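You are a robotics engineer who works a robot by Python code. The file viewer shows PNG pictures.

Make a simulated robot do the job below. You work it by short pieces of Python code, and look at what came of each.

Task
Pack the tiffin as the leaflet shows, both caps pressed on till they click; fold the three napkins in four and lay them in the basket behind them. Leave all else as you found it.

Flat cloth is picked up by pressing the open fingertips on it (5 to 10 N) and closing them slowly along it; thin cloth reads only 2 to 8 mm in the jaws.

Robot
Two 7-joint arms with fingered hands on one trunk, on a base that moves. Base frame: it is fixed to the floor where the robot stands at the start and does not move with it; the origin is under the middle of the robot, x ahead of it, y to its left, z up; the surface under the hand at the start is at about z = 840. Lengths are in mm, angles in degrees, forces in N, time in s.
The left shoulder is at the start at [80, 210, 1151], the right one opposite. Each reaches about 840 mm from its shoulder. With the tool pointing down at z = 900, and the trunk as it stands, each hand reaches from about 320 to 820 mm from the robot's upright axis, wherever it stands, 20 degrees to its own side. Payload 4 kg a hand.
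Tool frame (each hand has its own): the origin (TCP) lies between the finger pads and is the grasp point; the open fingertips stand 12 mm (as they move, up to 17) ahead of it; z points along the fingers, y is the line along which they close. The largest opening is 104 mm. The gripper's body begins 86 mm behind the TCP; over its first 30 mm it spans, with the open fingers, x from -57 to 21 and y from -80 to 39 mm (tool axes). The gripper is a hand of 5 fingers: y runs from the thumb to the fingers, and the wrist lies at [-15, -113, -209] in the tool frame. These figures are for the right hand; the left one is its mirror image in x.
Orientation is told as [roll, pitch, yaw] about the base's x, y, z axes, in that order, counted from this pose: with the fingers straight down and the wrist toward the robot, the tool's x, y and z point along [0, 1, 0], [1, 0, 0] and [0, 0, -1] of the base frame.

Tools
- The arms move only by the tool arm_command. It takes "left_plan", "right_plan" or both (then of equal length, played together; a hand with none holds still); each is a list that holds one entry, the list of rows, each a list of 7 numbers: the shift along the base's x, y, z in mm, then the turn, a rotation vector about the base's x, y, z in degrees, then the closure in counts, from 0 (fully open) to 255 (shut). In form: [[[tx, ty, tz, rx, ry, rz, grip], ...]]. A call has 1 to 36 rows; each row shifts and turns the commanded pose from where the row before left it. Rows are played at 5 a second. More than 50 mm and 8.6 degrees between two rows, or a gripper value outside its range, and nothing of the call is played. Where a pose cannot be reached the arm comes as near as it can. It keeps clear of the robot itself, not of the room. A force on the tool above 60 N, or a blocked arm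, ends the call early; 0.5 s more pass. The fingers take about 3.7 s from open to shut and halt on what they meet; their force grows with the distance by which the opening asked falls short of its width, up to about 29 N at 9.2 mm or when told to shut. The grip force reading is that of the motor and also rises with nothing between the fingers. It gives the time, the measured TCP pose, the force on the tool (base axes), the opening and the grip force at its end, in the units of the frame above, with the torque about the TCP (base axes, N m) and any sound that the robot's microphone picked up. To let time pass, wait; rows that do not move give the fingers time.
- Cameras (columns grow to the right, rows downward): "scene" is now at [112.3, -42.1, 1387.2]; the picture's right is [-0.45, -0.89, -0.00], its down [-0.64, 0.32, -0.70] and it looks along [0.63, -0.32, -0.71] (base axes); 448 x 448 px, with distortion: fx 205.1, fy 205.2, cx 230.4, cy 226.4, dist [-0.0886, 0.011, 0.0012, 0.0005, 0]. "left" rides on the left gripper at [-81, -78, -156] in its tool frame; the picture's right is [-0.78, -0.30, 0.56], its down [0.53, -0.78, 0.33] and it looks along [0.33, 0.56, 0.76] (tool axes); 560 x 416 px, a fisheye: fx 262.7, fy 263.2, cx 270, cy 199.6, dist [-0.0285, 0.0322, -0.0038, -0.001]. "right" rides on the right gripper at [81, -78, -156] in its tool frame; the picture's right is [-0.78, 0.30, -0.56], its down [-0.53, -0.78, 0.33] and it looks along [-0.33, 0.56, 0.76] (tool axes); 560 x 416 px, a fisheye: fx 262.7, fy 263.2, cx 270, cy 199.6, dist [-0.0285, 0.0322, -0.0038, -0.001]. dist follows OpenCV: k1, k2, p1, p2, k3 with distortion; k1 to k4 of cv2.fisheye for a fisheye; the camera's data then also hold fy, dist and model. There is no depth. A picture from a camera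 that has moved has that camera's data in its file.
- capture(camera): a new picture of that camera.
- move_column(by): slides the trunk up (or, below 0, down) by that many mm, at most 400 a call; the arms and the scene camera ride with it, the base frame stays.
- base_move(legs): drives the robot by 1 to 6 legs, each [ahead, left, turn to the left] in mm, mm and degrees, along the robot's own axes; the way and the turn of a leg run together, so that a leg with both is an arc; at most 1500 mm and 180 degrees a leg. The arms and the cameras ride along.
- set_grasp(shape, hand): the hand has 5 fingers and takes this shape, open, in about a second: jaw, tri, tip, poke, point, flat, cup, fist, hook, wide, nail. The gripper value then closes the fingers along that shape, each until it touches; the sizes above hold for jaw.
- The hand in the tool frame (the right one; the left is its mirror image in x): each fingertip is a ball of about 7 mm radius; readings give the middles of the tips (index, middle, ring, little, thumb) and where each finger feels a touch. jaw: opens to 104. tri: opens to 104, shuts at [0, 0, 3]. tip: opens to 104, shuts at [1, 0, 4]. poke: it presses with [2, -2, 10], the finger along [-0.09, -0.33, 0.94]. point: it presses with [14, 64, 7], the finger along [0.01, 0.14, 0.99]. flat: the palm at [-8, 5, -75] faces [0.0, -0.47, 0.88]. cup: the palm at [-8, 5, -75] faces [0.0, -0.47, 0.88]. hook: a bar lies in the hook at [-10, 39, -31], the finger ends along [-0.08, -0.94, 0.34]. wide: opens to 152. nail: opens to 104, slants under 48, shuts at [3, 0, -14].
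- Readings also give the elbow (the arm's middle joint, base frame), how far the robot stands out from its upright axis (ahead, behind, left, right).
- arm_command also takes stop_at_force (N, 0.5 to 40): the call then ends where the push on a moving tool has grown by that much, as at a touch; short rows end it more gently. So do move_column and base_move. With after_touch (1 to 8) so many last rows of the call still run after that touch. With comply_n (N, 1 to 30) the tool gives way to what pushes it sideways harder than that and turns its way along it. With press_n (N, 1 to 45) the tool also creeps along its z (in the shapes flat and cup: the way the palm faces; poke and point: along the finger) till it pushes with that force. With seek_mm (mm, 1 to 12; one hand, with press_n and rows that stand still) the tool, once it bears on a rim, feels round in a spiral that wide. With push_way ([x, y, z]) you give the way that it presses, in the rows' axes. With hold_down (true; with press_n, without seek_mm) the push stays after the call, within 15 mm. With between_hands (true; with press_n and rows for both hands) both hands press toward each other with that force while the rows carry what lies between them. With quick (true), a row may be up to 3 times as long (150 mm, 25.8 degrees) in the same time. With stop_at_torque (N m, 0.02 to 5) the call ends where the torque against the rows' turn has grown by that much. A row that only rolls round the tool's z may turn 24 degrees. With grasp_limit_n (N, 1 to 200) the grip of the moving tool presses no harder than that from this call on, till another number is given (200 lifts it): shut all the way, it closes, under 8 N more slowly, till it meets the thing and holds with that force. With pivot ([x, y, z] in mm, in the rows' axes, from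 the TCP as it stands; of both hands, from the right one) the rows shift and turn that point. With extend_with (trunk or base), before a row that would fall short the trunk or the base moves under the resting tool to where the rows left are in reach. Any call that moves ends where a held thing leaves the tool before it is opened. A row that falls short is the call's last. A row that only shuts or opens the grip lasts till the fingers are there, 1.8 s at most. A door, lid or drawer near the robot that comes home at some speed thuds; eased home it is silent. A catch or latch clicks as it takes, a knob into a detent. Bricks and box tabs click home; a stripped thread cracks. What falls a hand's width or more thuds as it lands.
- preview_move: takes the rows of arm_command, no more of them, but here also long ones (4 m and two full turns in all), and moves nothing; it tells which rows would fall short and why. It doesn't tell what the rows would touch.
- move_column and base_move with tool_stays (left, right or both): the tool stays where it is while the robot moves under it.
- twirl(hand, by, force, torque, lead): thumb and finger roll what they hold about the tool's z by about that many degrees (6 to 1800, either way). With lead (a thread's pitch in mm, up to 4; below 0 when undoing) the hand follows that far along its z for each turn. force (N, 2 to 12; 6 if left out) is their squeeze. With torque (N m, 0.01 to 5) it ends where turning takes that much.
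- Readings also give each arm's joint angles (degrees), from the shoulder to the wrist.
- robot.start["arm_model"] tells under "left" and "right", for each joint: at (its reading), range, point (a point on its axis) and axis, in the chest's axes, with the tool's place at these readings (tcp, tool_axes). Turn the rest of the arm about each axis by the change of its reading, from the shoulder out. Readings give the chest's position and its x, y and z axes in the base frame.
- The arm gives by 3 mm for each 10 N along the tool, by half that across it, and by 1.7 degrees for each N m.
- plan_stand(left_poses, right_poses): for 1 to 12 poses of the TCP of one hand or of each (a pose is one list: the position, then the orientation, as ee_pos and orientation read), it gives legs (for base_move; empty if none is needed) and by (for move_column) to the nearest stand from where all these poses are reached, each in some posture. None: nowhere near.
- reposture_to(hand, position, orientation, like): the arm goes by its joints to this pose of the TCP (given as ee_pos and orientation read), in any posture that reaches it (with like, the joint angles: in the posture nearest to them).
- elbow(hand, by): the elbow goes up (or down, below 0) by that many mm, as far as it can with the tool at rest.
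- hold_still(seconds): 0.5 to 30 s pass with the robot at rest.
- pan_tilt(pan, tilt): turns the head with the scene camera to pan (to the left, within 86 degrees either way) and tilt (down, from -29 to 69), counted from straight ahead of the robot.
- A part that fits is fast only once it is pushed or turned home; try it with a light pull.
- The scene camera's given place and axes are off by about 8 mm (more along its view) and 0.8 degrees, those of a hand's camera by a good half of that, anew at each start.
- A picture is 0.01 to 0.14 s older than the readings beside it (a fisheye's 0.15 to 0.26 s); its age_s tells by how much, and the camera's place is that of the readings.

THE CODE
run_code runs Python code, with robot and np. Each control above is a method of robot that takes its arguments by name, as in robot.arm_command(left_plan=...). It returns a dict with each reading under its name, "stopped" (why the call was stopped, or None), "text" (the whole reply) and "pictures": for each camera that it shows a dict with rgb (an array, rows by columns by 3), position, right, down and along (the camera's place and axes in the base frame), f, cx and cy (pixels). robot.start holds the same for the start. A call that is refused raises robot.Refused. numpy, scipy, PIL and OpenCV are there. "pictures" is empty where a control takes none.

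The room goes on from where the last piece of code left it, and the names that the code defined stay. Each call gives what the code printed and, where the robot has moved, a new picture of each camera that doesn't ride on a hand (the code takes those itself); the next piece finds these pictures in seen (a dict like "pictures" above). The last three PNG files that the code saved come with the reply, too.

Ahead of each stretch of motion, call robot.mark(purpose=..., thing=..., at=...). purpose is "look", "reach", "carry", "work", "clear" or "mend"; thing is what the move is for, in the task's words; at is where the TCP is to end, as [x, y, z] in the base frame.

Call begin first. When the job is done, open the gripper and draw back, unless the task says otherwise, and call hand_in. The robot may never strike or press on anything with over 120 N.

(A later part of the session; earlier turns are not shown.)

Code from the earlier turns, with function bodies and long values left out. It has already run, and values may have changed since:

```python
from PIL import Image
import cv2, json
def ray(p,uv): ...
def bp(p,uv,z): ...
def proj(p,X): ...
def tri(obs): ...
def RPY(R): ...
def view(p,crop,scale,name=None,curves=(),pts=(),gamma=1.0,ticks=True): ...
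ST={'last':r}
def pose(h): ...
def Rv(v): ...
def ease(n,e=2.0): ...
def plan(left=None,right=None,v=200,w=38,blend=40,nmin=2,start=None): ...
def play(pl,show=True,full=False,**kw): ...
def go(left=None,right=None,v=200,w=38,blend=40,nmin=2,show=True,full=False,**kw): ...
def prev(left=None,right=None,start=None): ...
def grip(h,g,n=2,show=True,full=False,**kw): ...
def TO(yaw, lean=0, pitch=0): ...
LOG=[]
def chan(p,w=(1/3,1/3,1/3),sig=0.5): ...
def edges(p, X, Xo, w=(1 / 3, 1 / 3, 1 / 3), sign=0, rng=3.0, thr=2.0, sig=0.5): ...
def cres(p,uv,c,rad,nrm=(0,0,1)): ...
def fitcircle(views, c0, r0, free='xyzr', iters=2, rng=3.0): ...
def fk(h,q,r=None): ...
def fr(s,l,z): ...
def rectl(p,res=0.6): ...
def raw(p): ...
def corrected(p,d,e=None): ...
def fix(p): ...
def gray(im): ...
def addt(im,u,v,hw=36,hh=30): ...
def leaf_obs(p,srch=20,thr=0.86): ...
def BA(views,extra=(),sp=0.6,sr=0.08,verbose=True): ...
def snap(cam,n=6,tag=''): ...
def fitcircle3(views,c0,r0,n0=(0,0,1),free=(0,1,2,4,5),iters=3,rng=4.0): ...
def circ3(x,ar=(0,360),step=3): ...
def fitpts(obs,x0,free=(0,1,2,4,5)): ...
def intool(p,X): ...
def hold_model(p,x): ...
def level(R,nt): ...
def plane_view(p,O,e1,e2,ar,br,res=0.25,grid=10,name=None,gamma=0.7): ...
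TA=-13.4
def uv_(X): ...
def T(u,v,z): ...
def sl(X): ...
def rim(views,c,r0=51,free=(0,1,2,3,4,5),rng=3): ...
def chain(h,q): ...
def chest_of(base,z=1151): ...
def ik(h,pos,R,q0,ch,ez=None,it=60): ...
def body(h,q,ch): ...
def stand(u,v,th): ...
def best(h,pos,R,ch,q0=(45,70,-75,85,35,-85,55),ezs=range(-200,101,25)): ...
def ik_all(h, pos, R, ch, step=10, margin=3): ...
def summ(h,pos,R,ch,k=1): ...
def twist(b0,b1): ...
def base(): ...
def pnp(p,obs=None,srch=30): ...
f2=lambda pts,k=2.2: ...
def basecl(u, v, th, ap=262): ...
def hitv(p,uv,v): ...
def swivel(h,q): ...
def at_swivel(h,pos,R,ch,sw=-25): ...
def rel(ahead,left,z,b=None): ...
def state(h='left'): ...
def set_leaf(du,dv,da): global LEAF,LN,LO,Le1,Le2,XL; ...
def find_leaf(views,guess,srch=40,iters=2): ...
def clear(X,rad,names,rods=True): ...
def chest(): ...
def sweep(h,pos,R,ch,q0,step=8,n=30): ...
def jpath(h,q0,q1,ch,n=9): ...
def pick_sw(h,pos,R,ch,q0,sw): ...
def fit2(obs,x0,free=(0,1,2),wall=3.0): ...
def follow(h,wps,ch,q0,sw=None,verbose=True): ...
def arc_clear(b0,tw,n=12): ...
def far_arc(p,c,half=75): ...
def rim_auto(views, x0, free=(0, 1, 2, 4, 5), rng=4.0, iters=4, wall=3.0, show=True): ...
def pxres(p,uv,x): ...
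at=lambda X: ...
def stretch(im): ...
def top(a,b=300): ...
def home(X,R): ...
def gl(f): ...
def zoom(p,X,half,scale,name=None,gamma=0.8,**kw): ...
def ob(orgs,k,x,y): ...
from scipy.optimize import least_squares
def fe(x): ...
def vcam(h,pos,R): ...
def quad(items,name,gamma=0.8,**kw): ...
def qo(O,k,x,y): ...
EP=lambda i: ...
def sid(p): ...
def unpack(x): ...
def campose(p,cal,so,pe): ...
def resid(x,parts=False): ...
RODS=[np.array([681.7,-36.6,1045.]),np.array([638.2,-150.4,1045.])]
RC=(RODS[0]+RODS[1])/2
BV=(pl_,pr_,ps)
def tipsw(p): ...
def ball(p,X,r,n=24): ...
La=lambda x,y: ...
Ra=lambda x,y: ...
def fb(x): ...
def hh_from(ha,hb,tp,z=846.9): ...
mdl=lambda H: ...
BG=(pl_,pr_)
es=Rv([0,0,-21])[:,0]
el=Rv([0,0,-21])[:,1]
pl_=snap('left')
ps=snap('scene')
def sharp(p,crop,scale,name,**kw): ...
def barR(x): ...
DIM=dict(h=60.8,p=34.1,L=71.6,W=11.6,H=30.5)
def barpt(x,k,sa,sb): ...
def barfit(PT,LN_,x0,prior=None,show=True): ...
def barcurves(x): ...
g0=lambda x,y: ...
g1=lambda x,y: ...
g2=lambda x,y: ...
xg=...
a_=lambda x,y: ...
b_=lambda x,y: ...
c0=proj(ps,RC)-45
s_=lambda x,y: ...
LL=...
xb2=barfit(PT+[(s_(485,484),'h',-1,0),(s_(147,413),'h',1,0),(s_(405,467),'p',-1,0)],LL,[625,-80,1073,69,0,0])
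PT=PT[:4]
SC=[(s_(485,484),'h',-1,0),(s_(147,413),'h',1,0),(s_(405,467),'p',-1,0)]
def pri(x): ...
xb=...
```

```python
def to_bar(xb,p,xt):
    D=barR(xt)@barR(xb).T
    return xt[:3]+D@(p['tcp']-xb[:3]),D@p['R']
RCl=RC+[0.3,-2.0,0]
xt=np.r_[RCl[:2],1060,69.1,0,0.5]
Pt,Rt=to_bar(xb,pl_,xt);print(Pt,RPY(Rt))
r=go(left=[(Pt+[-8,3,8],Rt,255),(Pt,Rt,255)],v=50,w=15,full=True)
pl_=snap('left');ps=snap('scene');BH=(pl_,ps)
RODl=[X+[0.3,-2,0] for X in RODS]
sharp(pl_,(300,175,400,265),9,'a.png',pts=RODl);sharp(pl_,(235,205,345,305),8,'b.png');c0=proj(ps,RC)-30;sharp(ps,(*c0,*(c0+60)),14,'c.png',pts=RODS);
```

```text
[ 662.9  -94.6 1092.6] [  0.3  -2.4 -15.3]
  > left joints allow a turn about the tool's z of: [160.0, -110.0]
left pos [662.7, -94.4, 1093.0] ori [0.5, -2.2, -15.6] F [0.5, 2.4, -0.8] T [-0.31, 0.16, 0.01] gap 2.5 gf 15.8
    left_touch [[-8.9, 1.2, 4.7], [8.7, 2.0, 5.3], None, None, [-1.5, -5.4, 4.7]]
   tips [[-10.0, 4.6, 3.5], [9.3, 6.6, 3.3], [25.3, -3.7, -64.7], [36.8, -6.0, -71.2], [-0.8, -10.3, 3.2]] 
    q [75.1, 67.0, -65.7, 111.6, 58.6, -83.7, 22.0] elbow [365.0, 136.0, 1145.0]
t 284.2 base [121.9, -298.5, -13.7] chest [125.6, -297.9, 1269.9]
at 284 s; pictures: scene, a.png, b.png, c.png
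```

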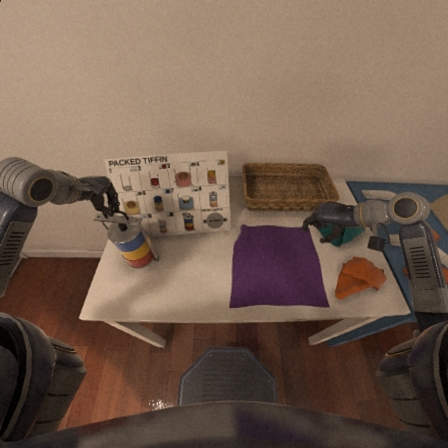

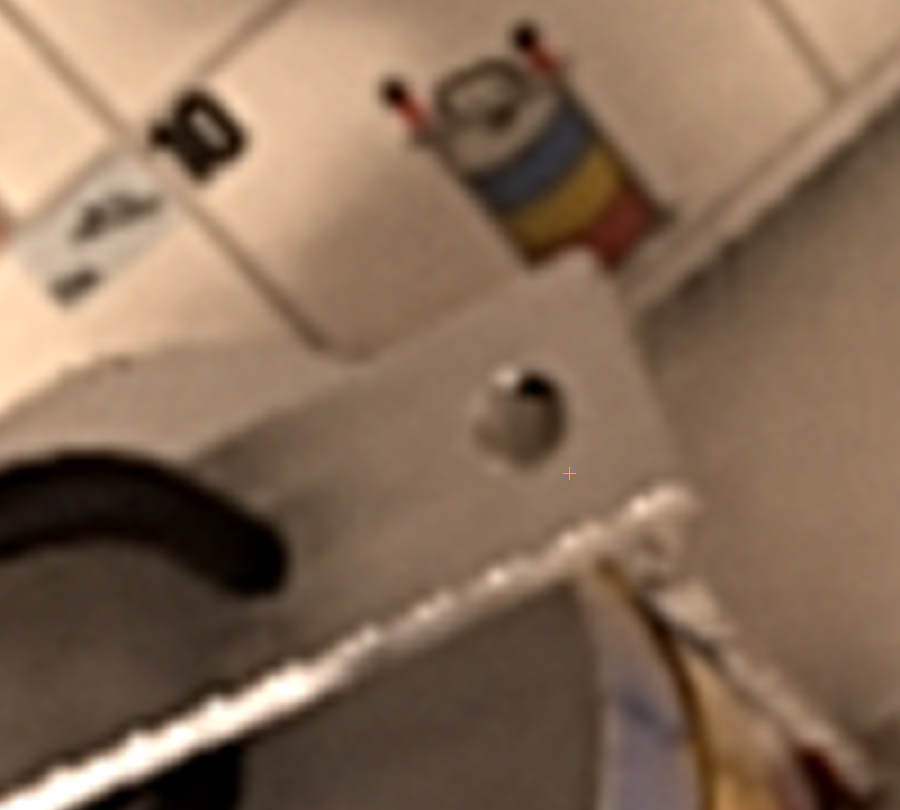

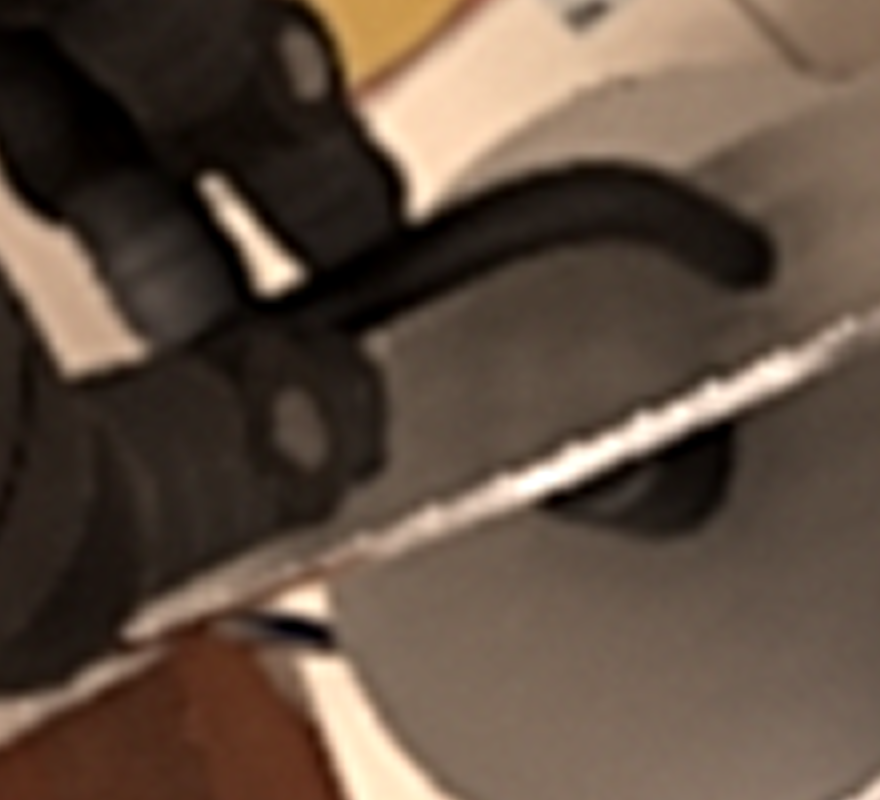

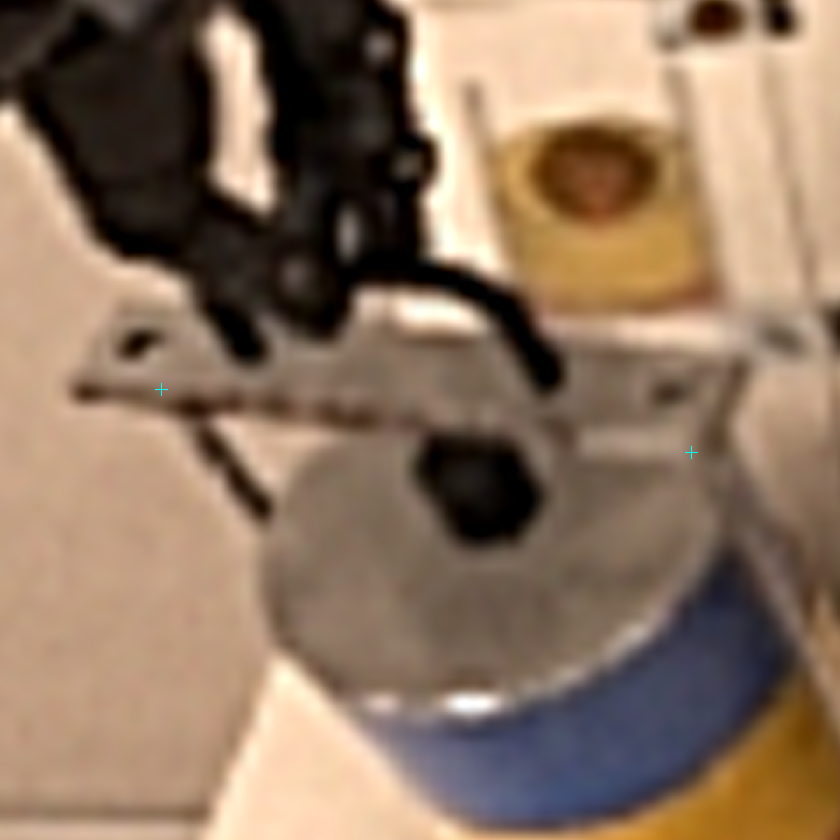

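```python
a_=lambda x,y:(pl_,(300+x/9,175+y/9));b_=lambda x,y:(pl_,(235+x/8,205+y/8));s_=lambda x,y:(ps,(c0[0]+x/14,c0[1]+y/14))
PT=[(a_(523,419),'h',-1,0),(a_(589,252),'c',-1,-1),(a_(690,482),'c',-1,1),(a_(252,563),'p',-1,0)]
LL=[(a_(*q),11.6,0) for q in [(575,534),(435,601),(215,706)]]+[(b_(*q),11.6,0) for q in [(595,437),(450,500),(280,575)]]+[(a_(440,328),-11.6,0),(a_(240,437),-11.6,0)]+[(b_(*q),0,30.5) for q in [(480,233),(380,283)]]
SC=[(s_(669,392),'h',-1,0),(s_(137,344),'h',1,0),(s_(545,378),'p',-1,0),(s_(252,352),'p',1,0)]
for P_,pr in ((PT,pri),(PT+SC,pri)):
    xb=barfit(P_,LL,[660,-95,1060,69,0,0],prior=pr);print('  holes',barpt(xb,'h',1,0),barpt(xb,'h',-1,0))
print(RODl)
ax=[np.array([X+[0,0,-t] for t in np.arange(0,200,6)]) for X in RODl]
sharp(pl_,(235,175,410,305),5.1,'a.png',curves=barcurves(xb)+ax)
ax=[np.array([X+[0,0,-t] for t in np.arange(0,200,6)]) for X in RODS]
sharp(ps,(*c0,*(c0+60)),14,'c.png',curves=barcurves(xb)+ax);
```

```text
bar [ 660.3  -95.8 1059.9   69.9   -1.6    0.1] sd [0.4 0.2 1.1 0.7 1.9 0.5] res [ 0.2  0.2 -0.5  0.1 -0.4 -0.   0.4 -1.  -0.3 -0.4 -0.2 -0.5 -0.4  0.1 -0.1  0.6  0.1  0.2  0.1 -0.1]
  holes [ 681.1  -38.7 1061.7] [ 639.4 -152.9 1058.2]
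bar [ 659.8  -96.  1060.8   69.2    0.4    0.1] sd [0.3 0.2 0.7 0.4 0.8 0.5] res [ 0.   0.2 -0.4 -0.3 -0.5  0.2  0.1 -0.9  0.5  0.6  0.1 -0.2  0.6  0.6 -0.   0.1 -0.5 -0.6 -0.3 -0.6 -0.5  0.1  0.2  0.8  0.2  0.3 -0.  -0.3]
  holes [ 681.4  -39.2 1060.4] [ 638.2 -152.8 1061.2]
[array([ 682. ,  -38.6, 1045. ]), array([ 638.5, -152.4, 1045. ])]
at 284 s; pictures: a.png, c.png
```

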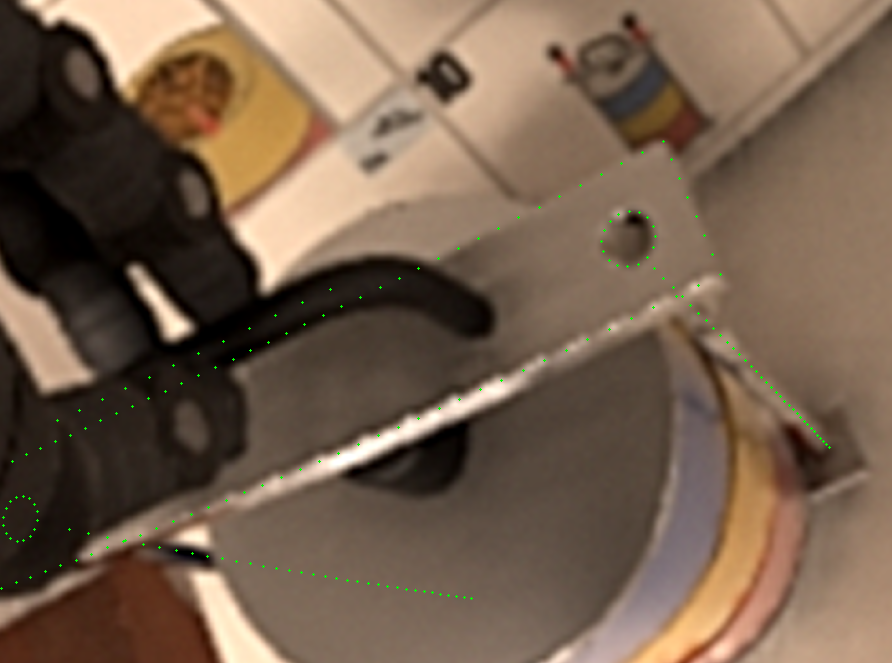

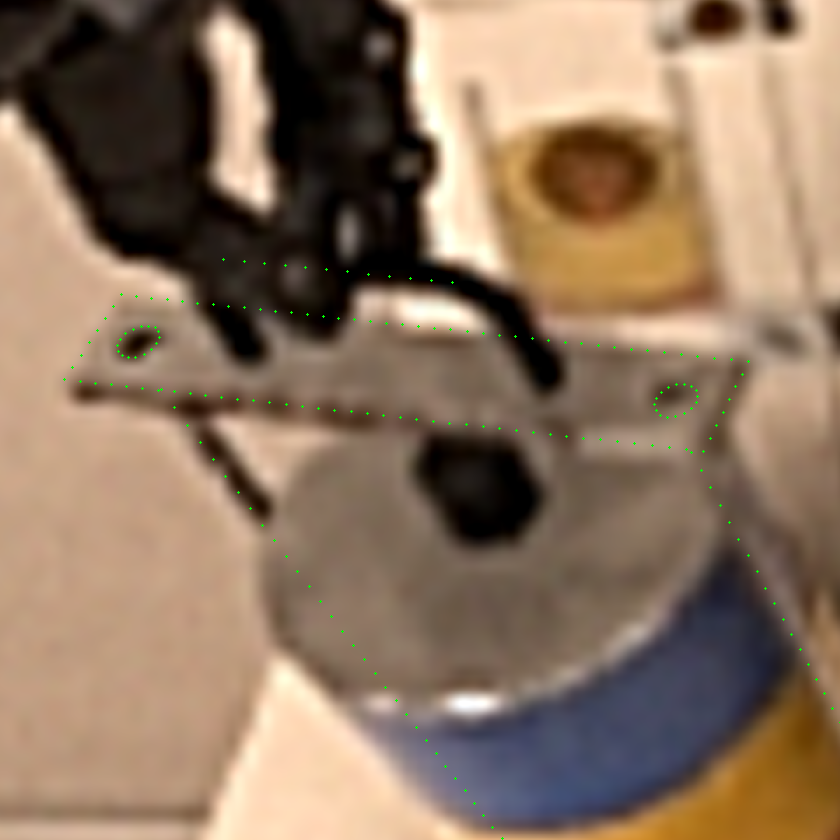

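```python
d=0.9*el+0.3*es
rows=[[float(d[0]),float(d[1]),-3,0,0,0,255]]+[[0,0,-2,0,0,0,255]]*14
r=play({'left':rows},stop_at_force=5,full=True)
pl_=snap('left');ps=snap('scene');BS=(pl_,ps)
sharp(pl_,(235,175,410,305),5.1,'a.png',pts=RODl);sharp(ps,(*c0,*(c0+60)),14,'c.png',pts=RODS);
```

```text
STOPPED: stopped in row 14 (left hand): the force on the tool changed by as much as was asked; the commanded pose now lies on the row's line, as far along as the tool got
  > left joints allow a turn about the tool's z of: [190.0, -140.0]
  > stopped in row 14 (left hand): the force on the tool changed by as much as was asked; the commanded pose now lies on the row's line, as far along as the tool got
left pos [663.1, -94.3, 1069.7] ori [0.5, -2.2, -15.6] F [0.1, 2.4, 1.7] T [-0.25, 0.19, -0.01] gap 2.7 gf 16.2
    left_touch [[-10.1, 0.5, 3.5], [10.0, 1.8, 5.3], None, None, [-0.3, -6.5, 4.2]]
   tips [[-10.0, 4.6, 3.5], [9.9, 6.8, 3.7], [25.3, -3.7, -64.7], [36.8, -6.0, -71.2], [-0.8, -10.3, 3.2]] 
    q [76.6, 63.8, -69.3, 111.8, 55.4, -80.8, 21.0] elbow [355.0, 133.0, 1132.0]
t 287.4 base [121.9, -298.4, -13.7] chest [125.5, -298.0, 1270.9]
at 287 s; pictures: scene, a.png, c.png
```

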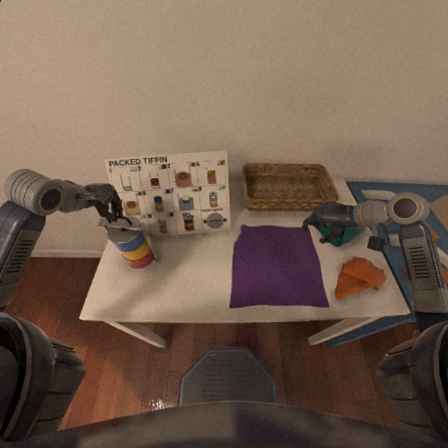

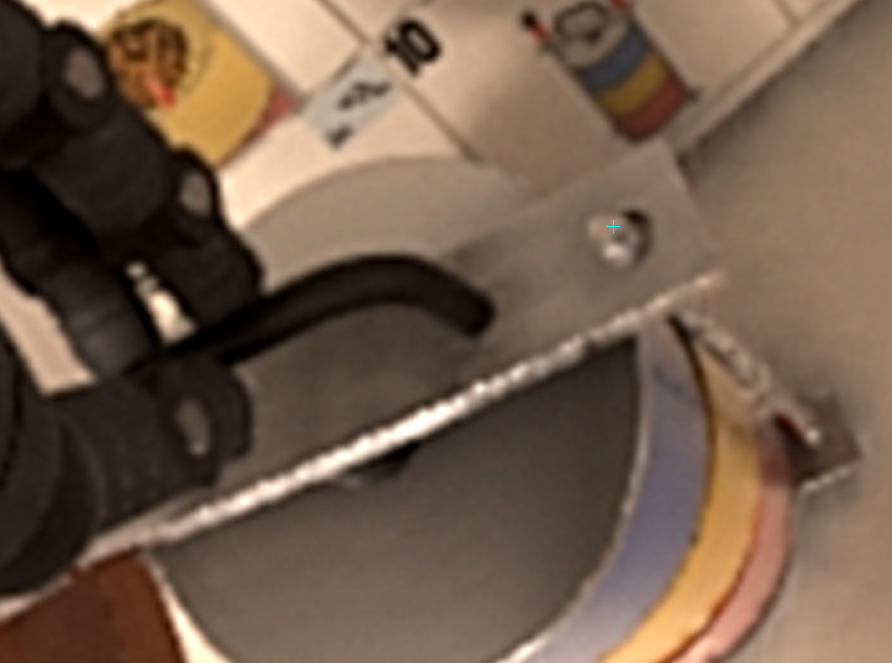

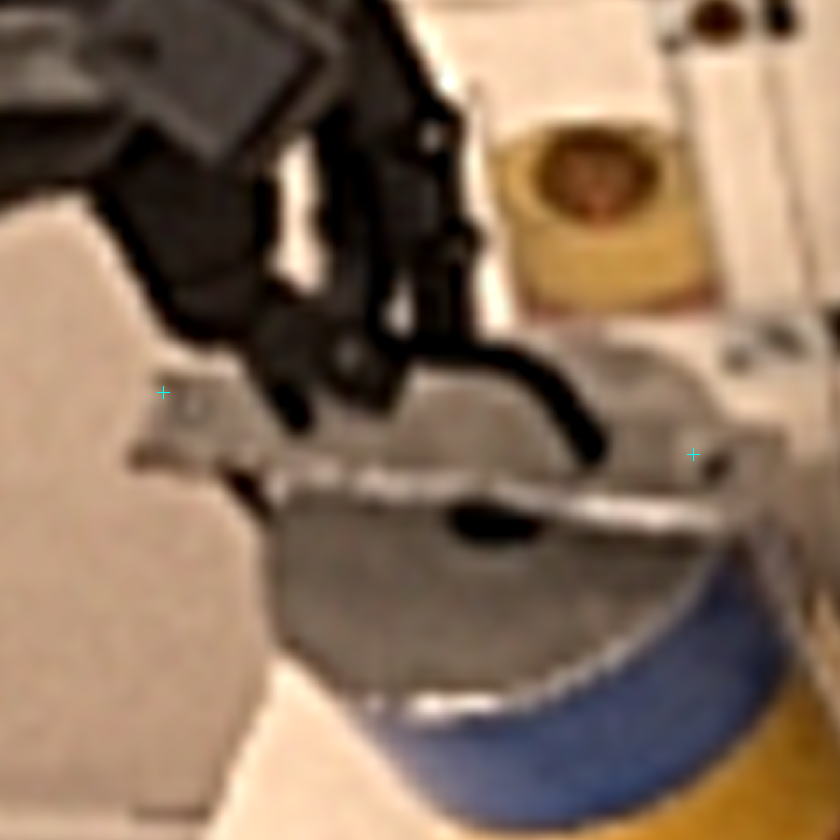

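```python
Pn,Rn=pose('left')
robot.mark(purpose='clear',thing='handle bar',at=[600,-120,1150])
r=grip('left',190,1,show=False)
r=go(left=[(Pn+[0,0,35],Rn,175),(np.array([612,-118,1135.]),TO(-25,0,1),150)],v=130,full=True)
pl_=snap('left');ps=snap('scene');pr_=snap('right');BD=(pl_,ps,pr_)
c1=proj(pl_,RC+[0,0,-5]);sharp(pl_,(c1[0]-75,c1[1]-55,c1[0]+75,c1[1]+55),6,'a.png',pts=RODl)
sharp(ps,(*c0,*(c0+60)),14,'c.png',pts=RODS)
CP=[np.array([665,-778,848.]),np.array([670,-935,848.])]
O4=quad([(pr_,CP[0],22),(pr_,CP[1],22),(BV[0],CP[0],22),(BV[0],CP[1],22)],'b.png',gamma=0.55,pts=CP)
```

```text
> left joints allow a turn about the tool's z of: [130.0, -70.0]
left pos [611.9, -118.4, 1135.3] ori [-0.1, -1.2, -24.8] F [0.3, 1.3, -0.6] T [-0.2, 0.06, -0.01] gap 43.1 gf 0.0
   tips [[-8.4, 27.7, 3.8], [7.5, 29.0, 3.6], [25.3, -8.0, -56.2], [36.1, -8.6, -62.1], [-0.3, -29.1, 2.9]] 
    q [75.6, 71.8, -58.6, 118.1, 71.7, -90.2, 20.2] elbow [368.0, 144.0, 1167.0]
t 290.6 base [121.9, -298.5, -13.7] chest [125.5, -297.8, 1270.3]
at 291 s; pictures: scene, a.png, c.png, b.png
```

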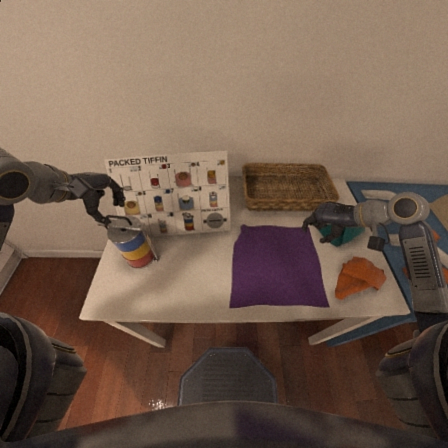

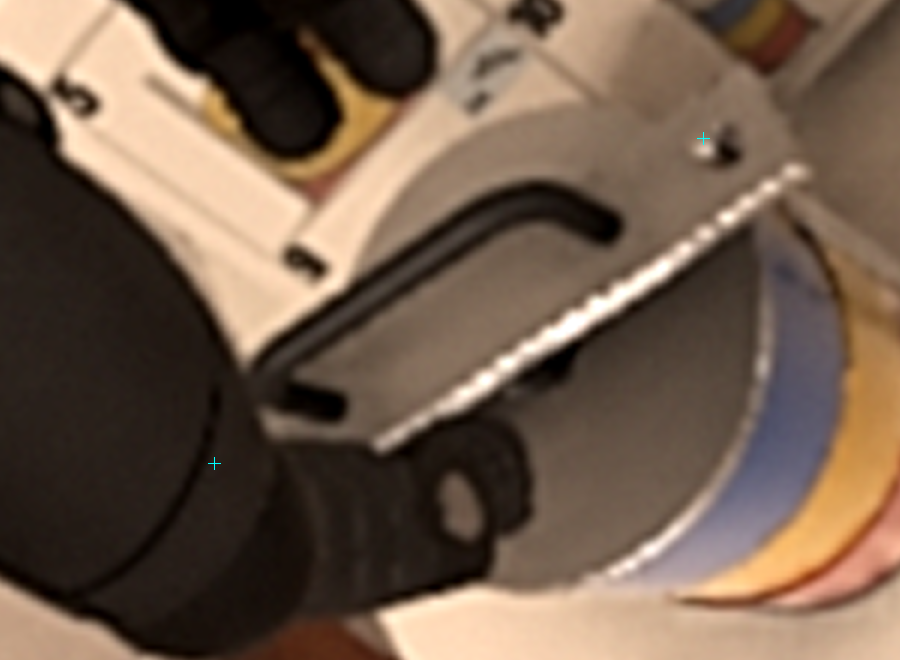

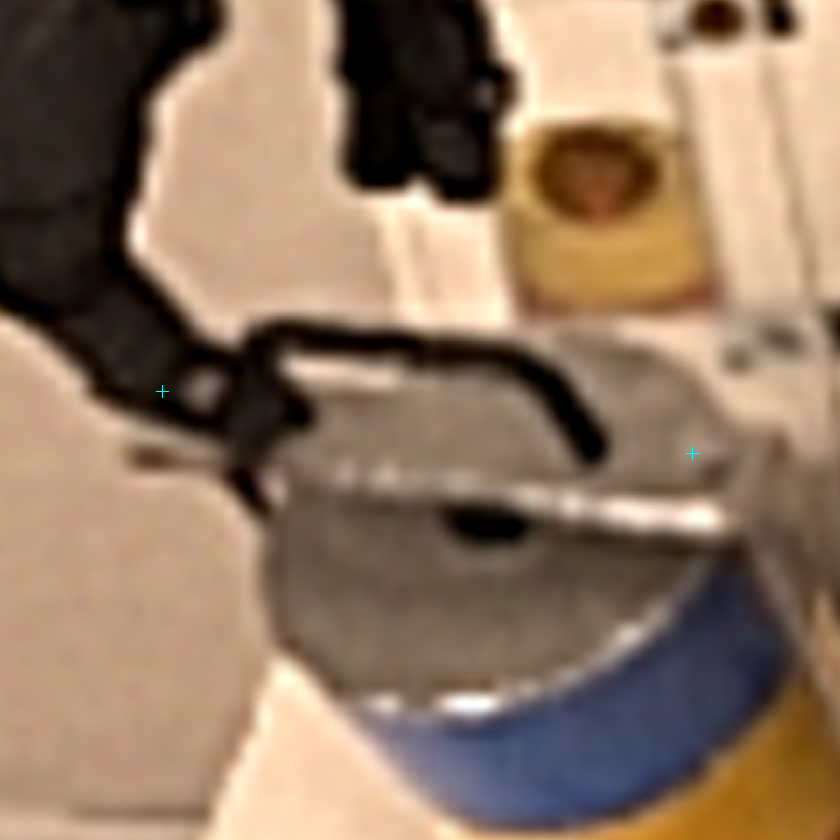

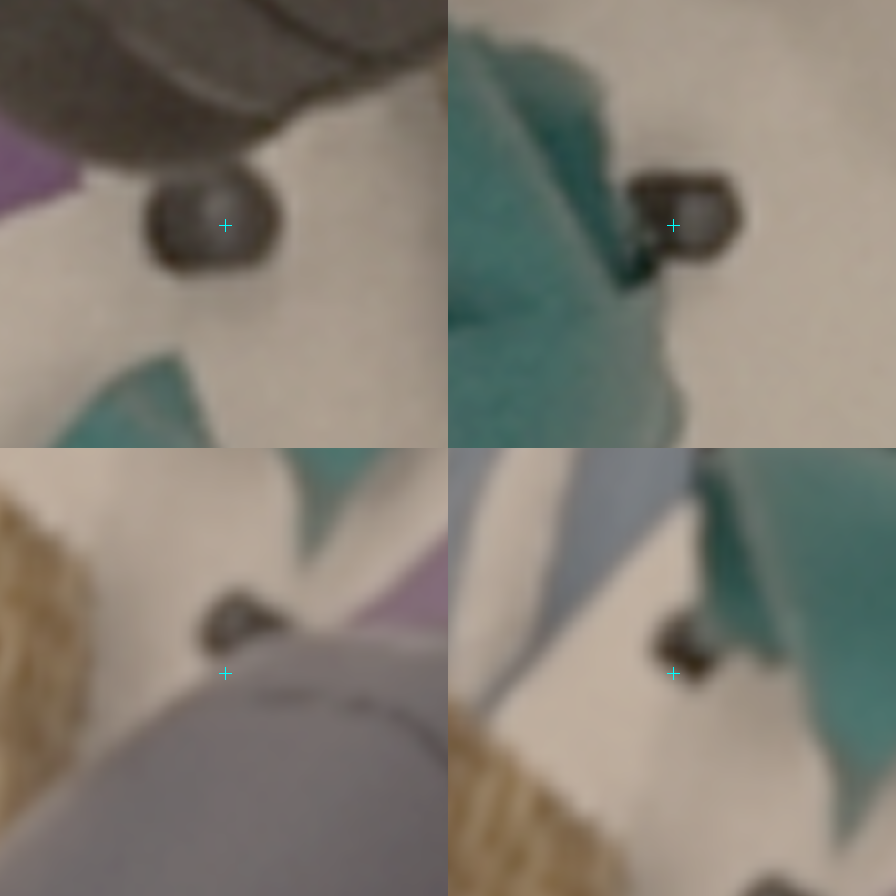

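```python
O5=quad([(ps,CP[0],12),(LOG[103],CP[0],12),(LOG[103],CP[1],12),(LOG[89],CP[0],18),(LOG[104],CP[0],18),(BV[2],CP[1],12)],'a.png',gamma=0.6)
def tortho(p,ur,vr,z=841,res=1.0,grid=50,name=None,marks=(),gamma=0.8,polys=()):
    us=np.arange(ur[1],ur[0],-res);vs=np.arange(vr[0],vr[1],res);V,U=np.meshgrid(vs,us)
    o=T(0,0,z);eu=T(1,0,z)-o;ev=T(0,1,z)-o
    X=o+U.reshape(-1,1)*eu+V.reshape(-1,1)*ev
    uv=proj(p,X).reshape(*U.shape,2).astype(np.float32)
    im=cv2.remap((255*(p['rgb']/255.)**gamma).astype(np.uint8),uv[...,0],uv[...,1],cv2.INTER_CUBIC);ov=im.copy()
    if grid:
        for u in np.arange(np.ceil(ur[0]/grid)*grid,ur[1],grid):
            y=int(round((ur[1]-u)/res));cv2.line(ov,(0,y),(im.shape[1],y),(0,255,255),1)
            for I in (im,ov): cv2.putText(I,str(int(u)),(2,y-2),0,0.42,(255,255,0),1)
        for v in np.arange(np.ceil(vr[0]/grid)*grid,vr[1],grid):
            x=int(round((v-vr[0])/res));cv2.line(ov,(x,0),(x,im.shape[0]),(0,255,255),1)
            for I in (im,ov): cv2.putText(I,str(int(v)),(x+2,12),0,0.42,(255,255,0),1)
        im=cv2.addWeighted(im,0.8,ov,0.2,0)
    pxy=lambda m:(int(round((m[1]-vr[0])/res)),int(round((ur[1]-m[0])/res)))
    for m in marks: cv2.drawMarker(im,pxy(m),(0,255,0),cv2.MARKER_CROSS,10,1)
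    for pl in polys: cv2.polylines(im,[np.array([pxy(m) for m in pl])],True,(0,255,0),1)
    if name: Image.fromarray(im).save(name)
    return im
tortho(ps,(-30,700),(300,1150),res=0.95,name='b.png');tortho(pr_,(-30,700),(300,1150),res=0.95,name='c.png');
```

```text
at 291 s; pictures: a.png, b.png, c.png
```

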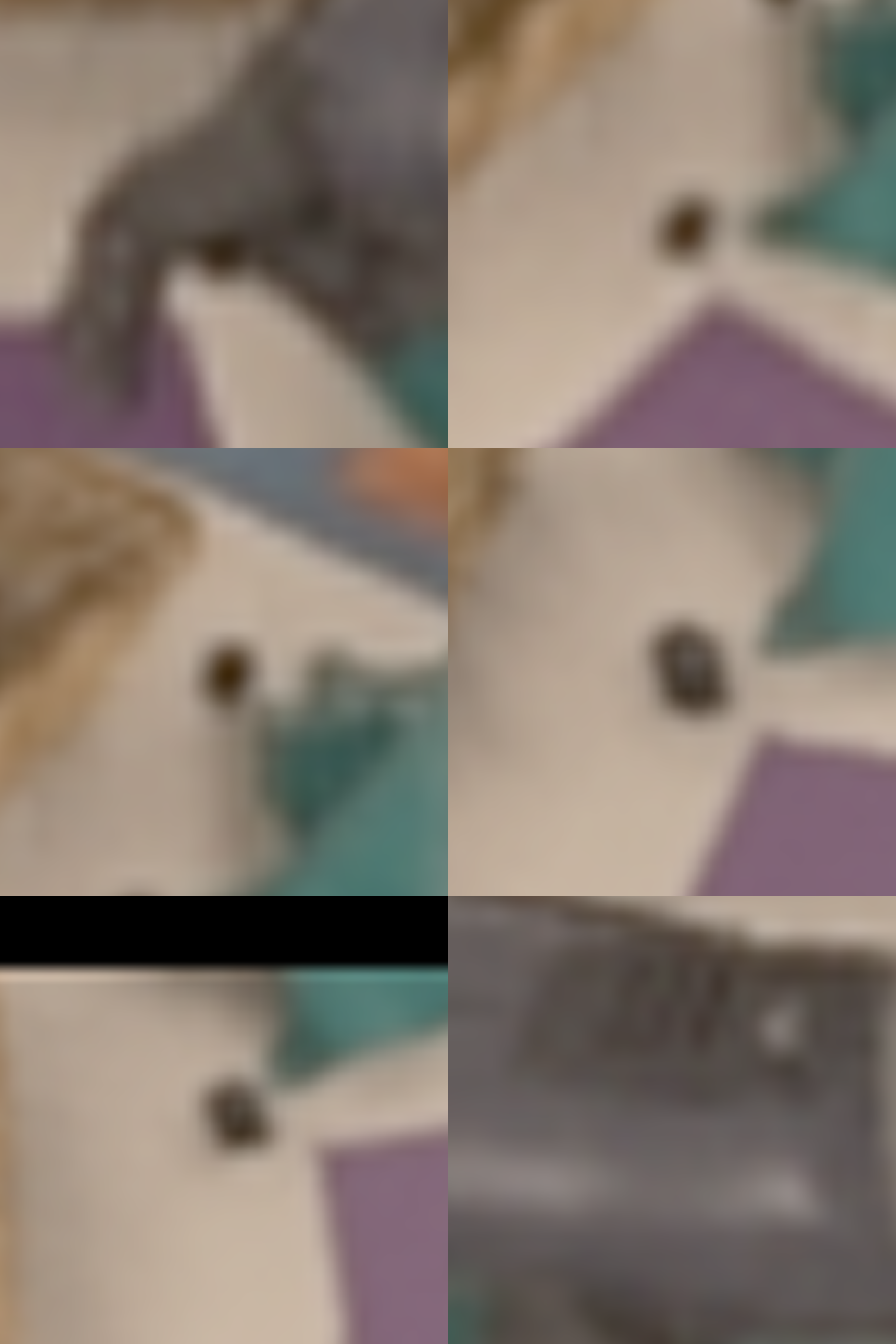

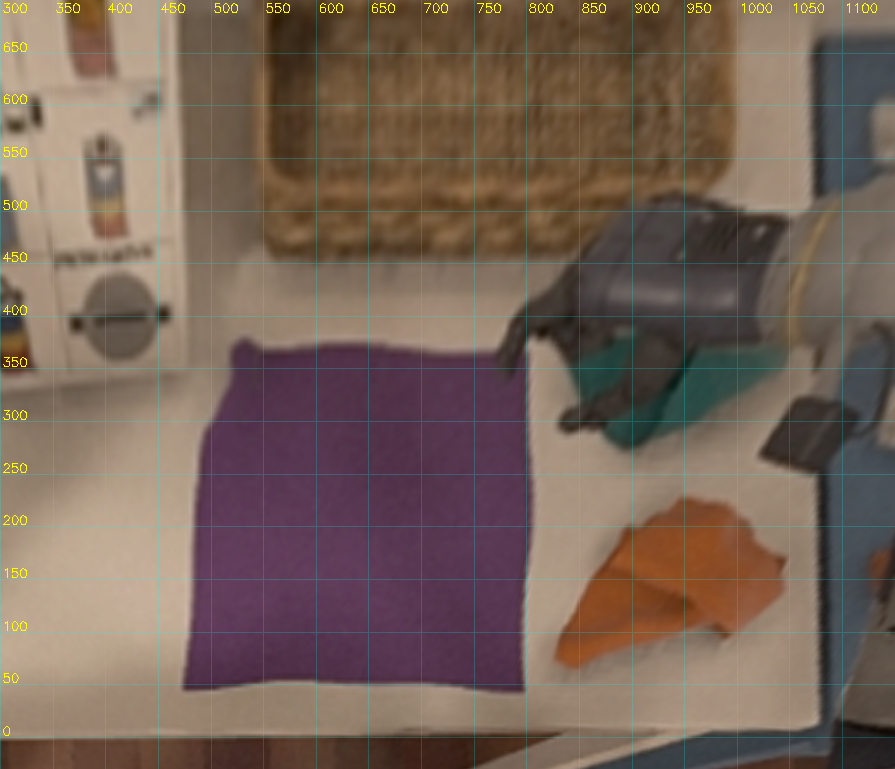

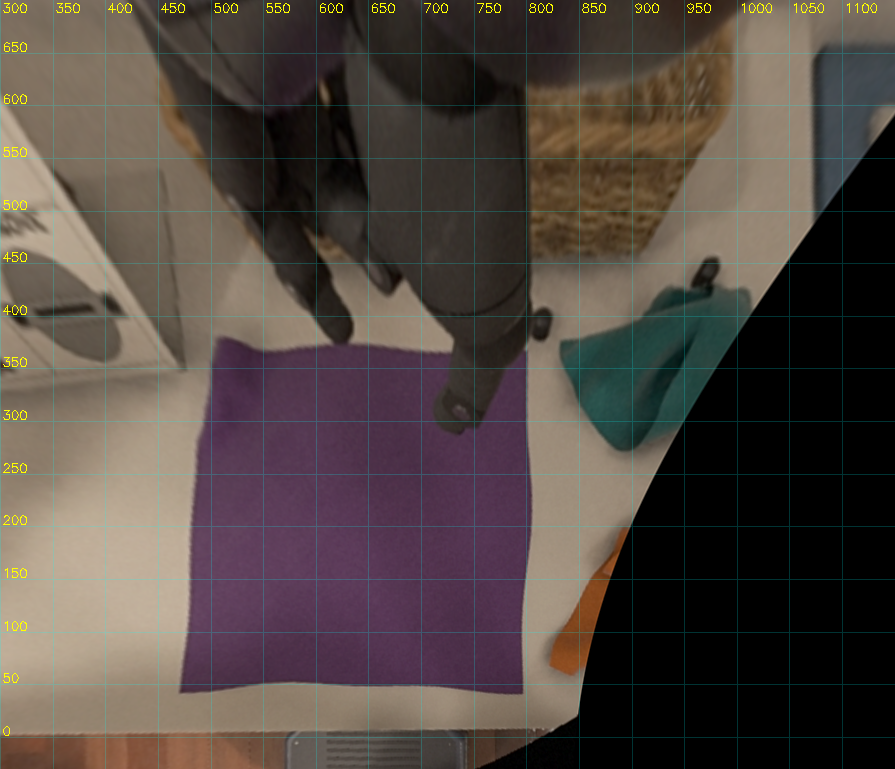

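```python
def qo3(O,k,x,y):
    p,o,s=O[k];return (p,(o[0]+(x-448*(k%2))/s,o[1]+(y-448*(k//2))/s))
c1o=[qo(O4,0,212,218),qo(O4,2,243,632),qo3(O5,1,686,230),qo3(O5,3,690,670),qo3(O5,4,238,1118)]
c2o=[qo(O4,1,684,216),qo(O4,3,688,648),qo3(O5,2,229,675)]
C1=tri(c1o);C2=tri(c2o);print(C1,uv_(C1[0]),C2,uv_(C2[0]),sep='\n')
print(uv_(bp(*c1o[0],848.)),uv_(bp(*c2o[0],848.)))
p_=O4[0][0];d=np.linalg.norm(C1[0]-p_['position']);print('width',(275-162)/O4[0][2]*np.linalg.norm(ray(p_,np.array(c1o[0][1])+[0,.5])-ray(p_,np.array(c1o[0][1])-[0,.5]))*d, 'len',(284-142)/O4[0][2]*np.linalg.norm(ray(p_,np.array(c1o[0][1])+[.5,0])-ray(p_,np.array(c1o[0][1])-[.5,0]))*d,'elev',np.degrees(np.arcsin((p_['position'][2]-848)/d)))
# basket rim from two views
view(ps,(235,150,345,220),8,'a.png');view(LOG[103],(245,165,335,235),9,'b.png');
```

```text
(array([ 659.7, -775.8,  850.1]), [array([-0.3,  1. ]), array([-0.9,  2.2]), array([0.2, 0. ]), array([ 0.3, -0. ]), array([ 0.4, -0.4])])
[382.  813.3 850.1]
(array([ 666.1, -931.5,  851.2]), [array([-1.5,  1. ]), array([-1.4,  1.3]), array([ 0.4, -0. ])])
[424.3 963.3 851.2]
[385.3 812.3 848. ] [432.3 965.8 848. ]
width 18.58478002206998 len 22.53706482977117 elev 45.68387481128311
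at 291 s; pictures: a.png, b.png
```

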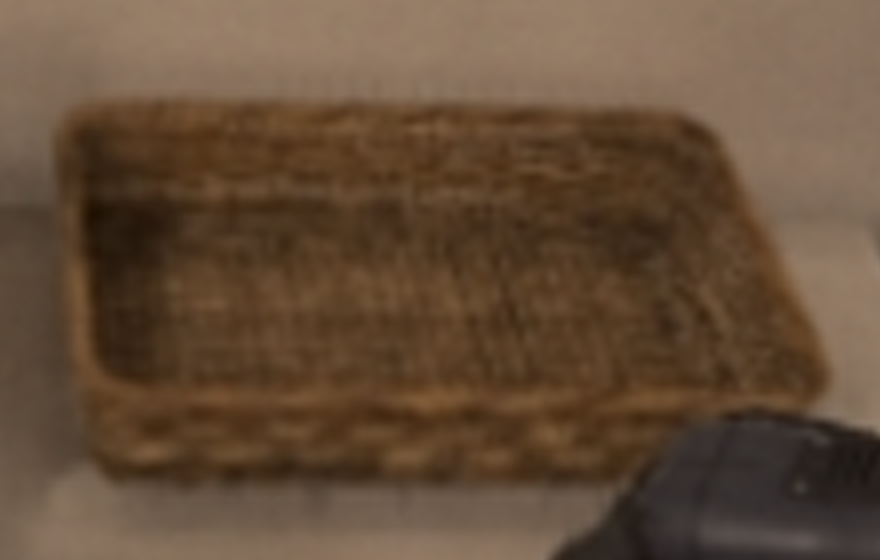

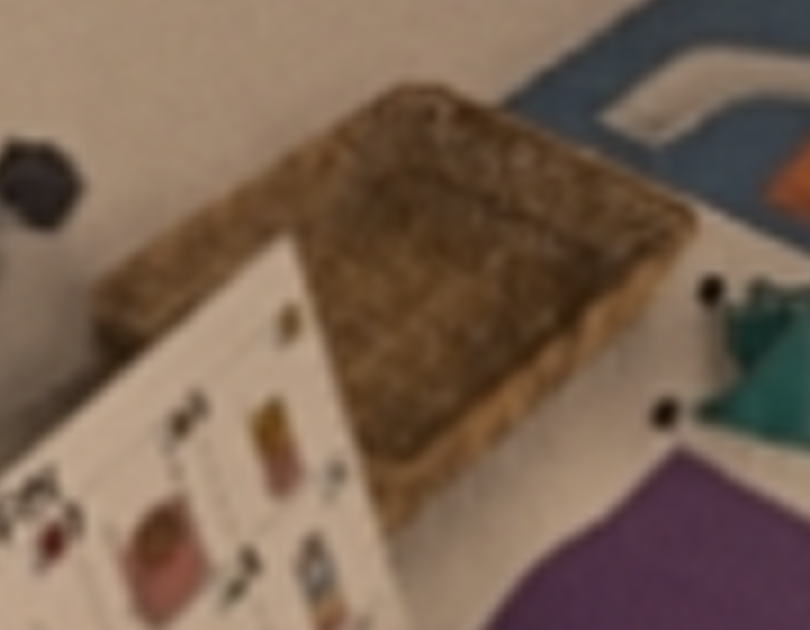

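```python
A_=lambda x,y:(ps,(235+x/8,150+y/8));B_=lambda x,y:(LOG[103],(245+x/9,165+y/9))
for nm,a,b in (('far right',(702,120),(418,86)),('near right',(826,385),(694,216)),('far left',(65,112),(96,300))):
    X,e=tri([A_(*a),B_(*b)]);print(nm,uv_(X),e)
for z in (905,915):
    print(z,[uv_(bp(*A_(*q),z))[:2] for q in [(58,130),(78,380),(300,405),(700,403),(830,375),(715,130),(400,105)]])
print([uv_(bp(*A_(*q),843))[:2] for q in [(110,478),(600,482),(100,205),(640,215)]])
tortho(LOG[117],(330,700),(500,1050),z=910,res=0.7,name='a.png');tortho(ps,(330,700),(500,1050),z=910,res=0.7,name='b.png');tortho(LOG[103],(330,700),(500,1050),z=910,res=0.7,name='c.png');
```

```text
far right [671.4 919.6 925.9] [array([-0.3,  0.6]), array([ 0. , -0.4])]
near right [445.1 917.7 929.7] [array([-0.3,  0.5]), array([-0. , -0.4])]
far left [657.1 537.  932.7] [array([-0. ,  0.1]), array([-0. , -0.1])]
905 [array([678.7, 535.8]), array([467.2, 537.7]), array([451.2, 650.9]), array([457.7, 864.5]), array([481. , 944.4]), array([695.7, 944.4]), array([711. , 748.1])]
915 [array([665. , 534.6]), array([457.1, 536.5]), array([441.4, 647.9]), array([447.8, 857.8]), array([470.7, 936.4]), array([681.7, 936.4]), array([696.8, 743.4])]
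[array([455.3, 558.9]), array([456.9, 830.2]), array([686.2, 566.3]), array([688.2, 915. ])]
at 291 s; pictures: a.png, b.png, c.png
```

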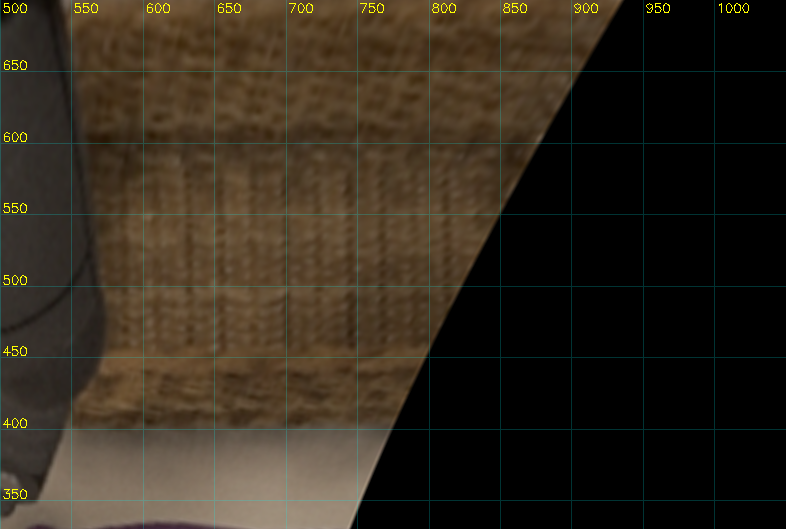

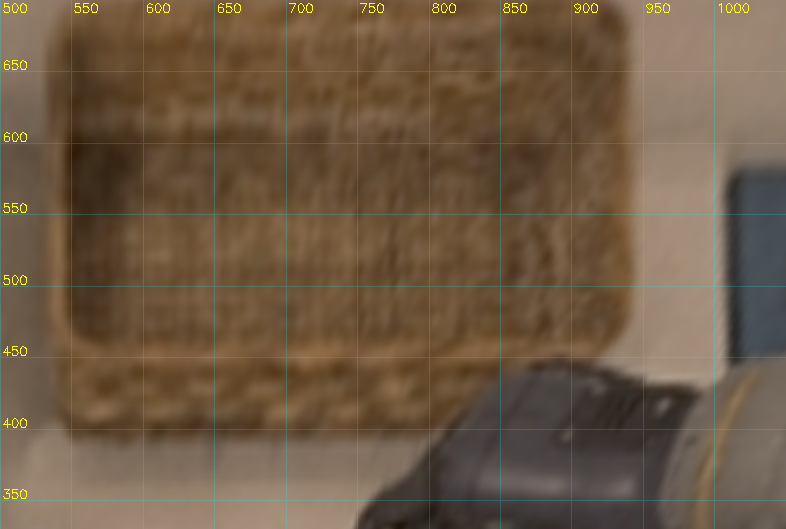

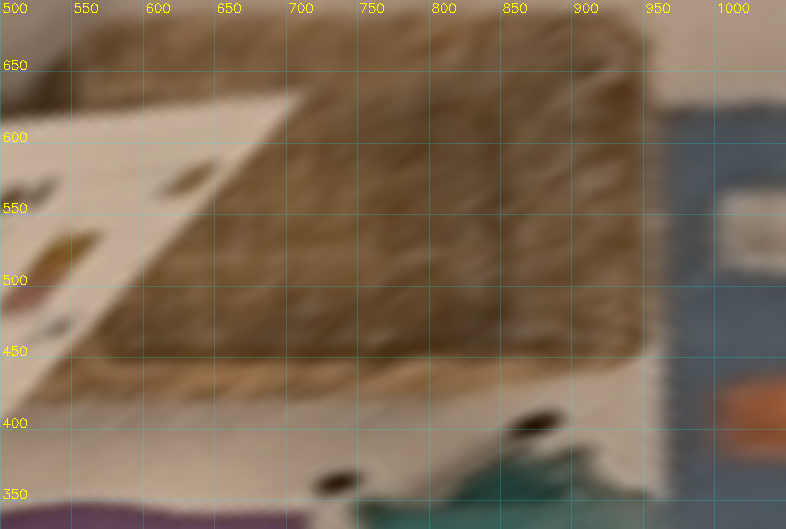

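```python
def handpts(h,pos,R,gap=36,shape='tip'):
    a=gap/2+7;sg=1 if h=='right' else -1;B=[]
    def ch(P):
        for (p0,r0),(p1,r1) in zip(P[:-1],P[1:]):
            for t in np.linspace(0,1,4): B.append((np.array(p0)*(1-t)+np.array(p1)*t,r0*(1-t)+r1*t))
    ch([((0,a,4),7),((2,a+10,-14),9),((5,a*0.6+20,-42),11),((10,27,-85),14)])
    if shape=='tip':
        for tp,pp,mc in (((-9,-4,-47),(-11,30,-48),(-10,27,-90)),((-25,-7,-56),(-28,28,-55),(-28,25,-92)),((-36,-8,-62),(-43,24,-63),(-45,22,-96))): ch([(tp,7),(pp,11),(mc,13)])
    else:
        for x,dz in ((-11,0),(-28,-4),(-43,-17)): ch([((x,a,4+dz),7),((x,a+10,-14+dz),9),((x,a*0.6+20,-42+dz*0.6),11),((x,25,-90),13)])
    ch([((0,-a,3),7),((0,-a-13,-22),11),((0,-a*0.5-28,-55),15),((0,-40,-95),18)])
    for x in (5,-35): ch([((x,20,-95),20),((x,-40,-125),24)])
    ch([((-15,-65,-145),42),((-15,-113,-209),45)]);B.append((np.array([86,-84,-168.]),27))
    return np.array([np.array(pos)+R@(b[0]*[sg,1,1]) for b in B]),np.array([b[1] for b in B])
def basket_pts():
    P=[]
    for z in np.linspace(842,921,10):
        t=(z-840)/85;u0,u1,v0,v1=455-20*t+4,660+18*t-4,555-22*t+4,910+18*t-4;rc=25
        for cu,cv,a0 in ((u0+rc,v0+rc,180),(u0+rc,v1-rc,90),(u1-rc,v1-rc,0),(u1-rc,v0+rc,270)):
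            for a in np.radians(np.linspace(a0,a0+90,7)): P.append((cu+rc*np.cos(a),cv+rc*np.sin(a),z))
        for v in np.arange(v0+rc,v1-rc,8): P+=[(u0,v,z),(u1,v,z)]
        for u in np.arange(u0+rc,u1-rc,8): P+=[(u,v0,z),(u,v1,z)]
    return np.array([T(*p) for p in P])
BK=basket_pts()
def bk_clear(h,pos,R,gap=36,shape='tip'):
    X,r=handpts(h,pos,R,gap,shape);return round(float((np.linalg.norm(X[:,None]-BK[None],axis=2)-r[:,None]-4).min()))
CP=[T(385,812.5,850),T(431,965,850)]
for yaw,lean,pit in ((-70,20,2),(-80,20,2),(-80,12,2),(-60,20,3)):
    R=TO(TA+yaw,lean,pit);print('L',yaw,lean,pit,bk_clear('left',CP[0]-3.5*R[:,2],R))
for yaw,lean,pit in ((90,-20,2),(90,-20,6),(100,-20,4),(80,-20,4),(90,-12,4),(100,-12,4)):
    R=TO(TA+yaw,lean,pit);print('R',yaw,lean,pit,bk_clear('right',CP[1]-3.5*R[:,2],R))
RcL=TO(TA-78,18,3);RcR=TO(TA+92,-18,4)
ql=ST['last']['left_joint angles'];qr=ST['last']['right_joint angles'];print(swivel('left',ql),swivel('right',qr))
for v in (800,860):
    ch=chest_of(stand(-250,v,0),1270);print(v)
    follow('left',[(T(300,v-100,1000),TO(TA-45,10,3)),(CP[0]+[0,0,60],RcL),(CP[0],RcL)],ch,ql,sw=swivel('left',ql))
    follow('right',[(CP[1]+[0,0,60],RcR),(CP[1],RcR)],ch,qr,sw=swivel('right',qr))
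```

```text
L -70 20 2 17
L -80 20 2 20
L -80 12 2 9
L -60 20 3 16
R 90 -20 2 10
R 90 -20 6 14
R 100 -20 4 11
R 80 -20 4 11
R 90 -12 4 8
R 100 -12 4 5
-32.94525888004452 -46.567306244764545
800
  [ 300.  700. 1000.] sw -32 range -87 52 [ 41.  60. -76.  95.  50. -65.  -0.] {'leaf': (227, 'thumb'), 'wall': (297, 'fing'), 'arm': 303, 'table': 202, 'rod': (229, 'elbow')}
  [385.  812.5 910. ] sw -32 range -97 39 [ 13.  60. -70.  53.  74. -47. -56.] {'leaf': (219, 'wrist'), 'wall': (237, 'fing'), 'arm': 237, 'table': 201, 'rod': (276, 'elbow')}
  [385.  812.5 850. ] sw -33 range -104 33 [  9.  55. -69.  44.  77. -41. -65.] {'leaf': (200, 'wrist'), 'wall': (237, 'fing'), 'arm': 220, 'table': 162, 'rod': (290, 'elbow')}
  [431. 965. 910.] sw -48 range -114 27 [  16.   66.  -44.   19.   85.  -72. -111.] {'leaf': (417, 'fing'), 'wall': (205, 'fing'), 'arm': 590, 'table': 220, 'rod': (708, 'fing')}
  FAIL [431. 965. 850.] [   8.   69.  -40.    4.   89.  -68. -127.] 58
860
  [ 300.  760. 1000.] sw -32 range -87 52 [ 41.  60. -76.  95.  50. -65.  -0.] {'leaf': (275, 'thumb'), 'wall': (297, 'fing'), 'arm': 330, 'table': 202, 'rod': (271, 'elbow')}
  [385.  812.5 910. ] sw -33 range -96 37 [ 22.  58. -70.  57.  77. -50. -63.] {'leaf': (219, 'wrist'), 'wall': (237, 'fing'), 'arm': 240, 'table': 195, 'rod': (303, 'elbow')}
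  [385.  812.5 850. ] sw -34 range -103 32 [ 19.  54. -69.  48.  80. -45. -72.] {'leaf': (201, 'wrist'), 'wall': (237, 'fing'), 'arm': 222, 'table': 162, 'rod': (317, 'elbow')}
  [431. 965. 910.] sw -48 range -114 27 [  11.   65.  -45.   24.   84.  -68. -104.] {'leaf': (417, 'fing'), 'wall': (205, 'fing'), 'arm': 590, 'table': 220, 'rod': (708, 'fing')}
  FAIL [431. 965. 850.] [   4.   67.  -41.    4.   88.  -63. -120.] 9
at 291 s; pictures: none, as the robot has not moved
```

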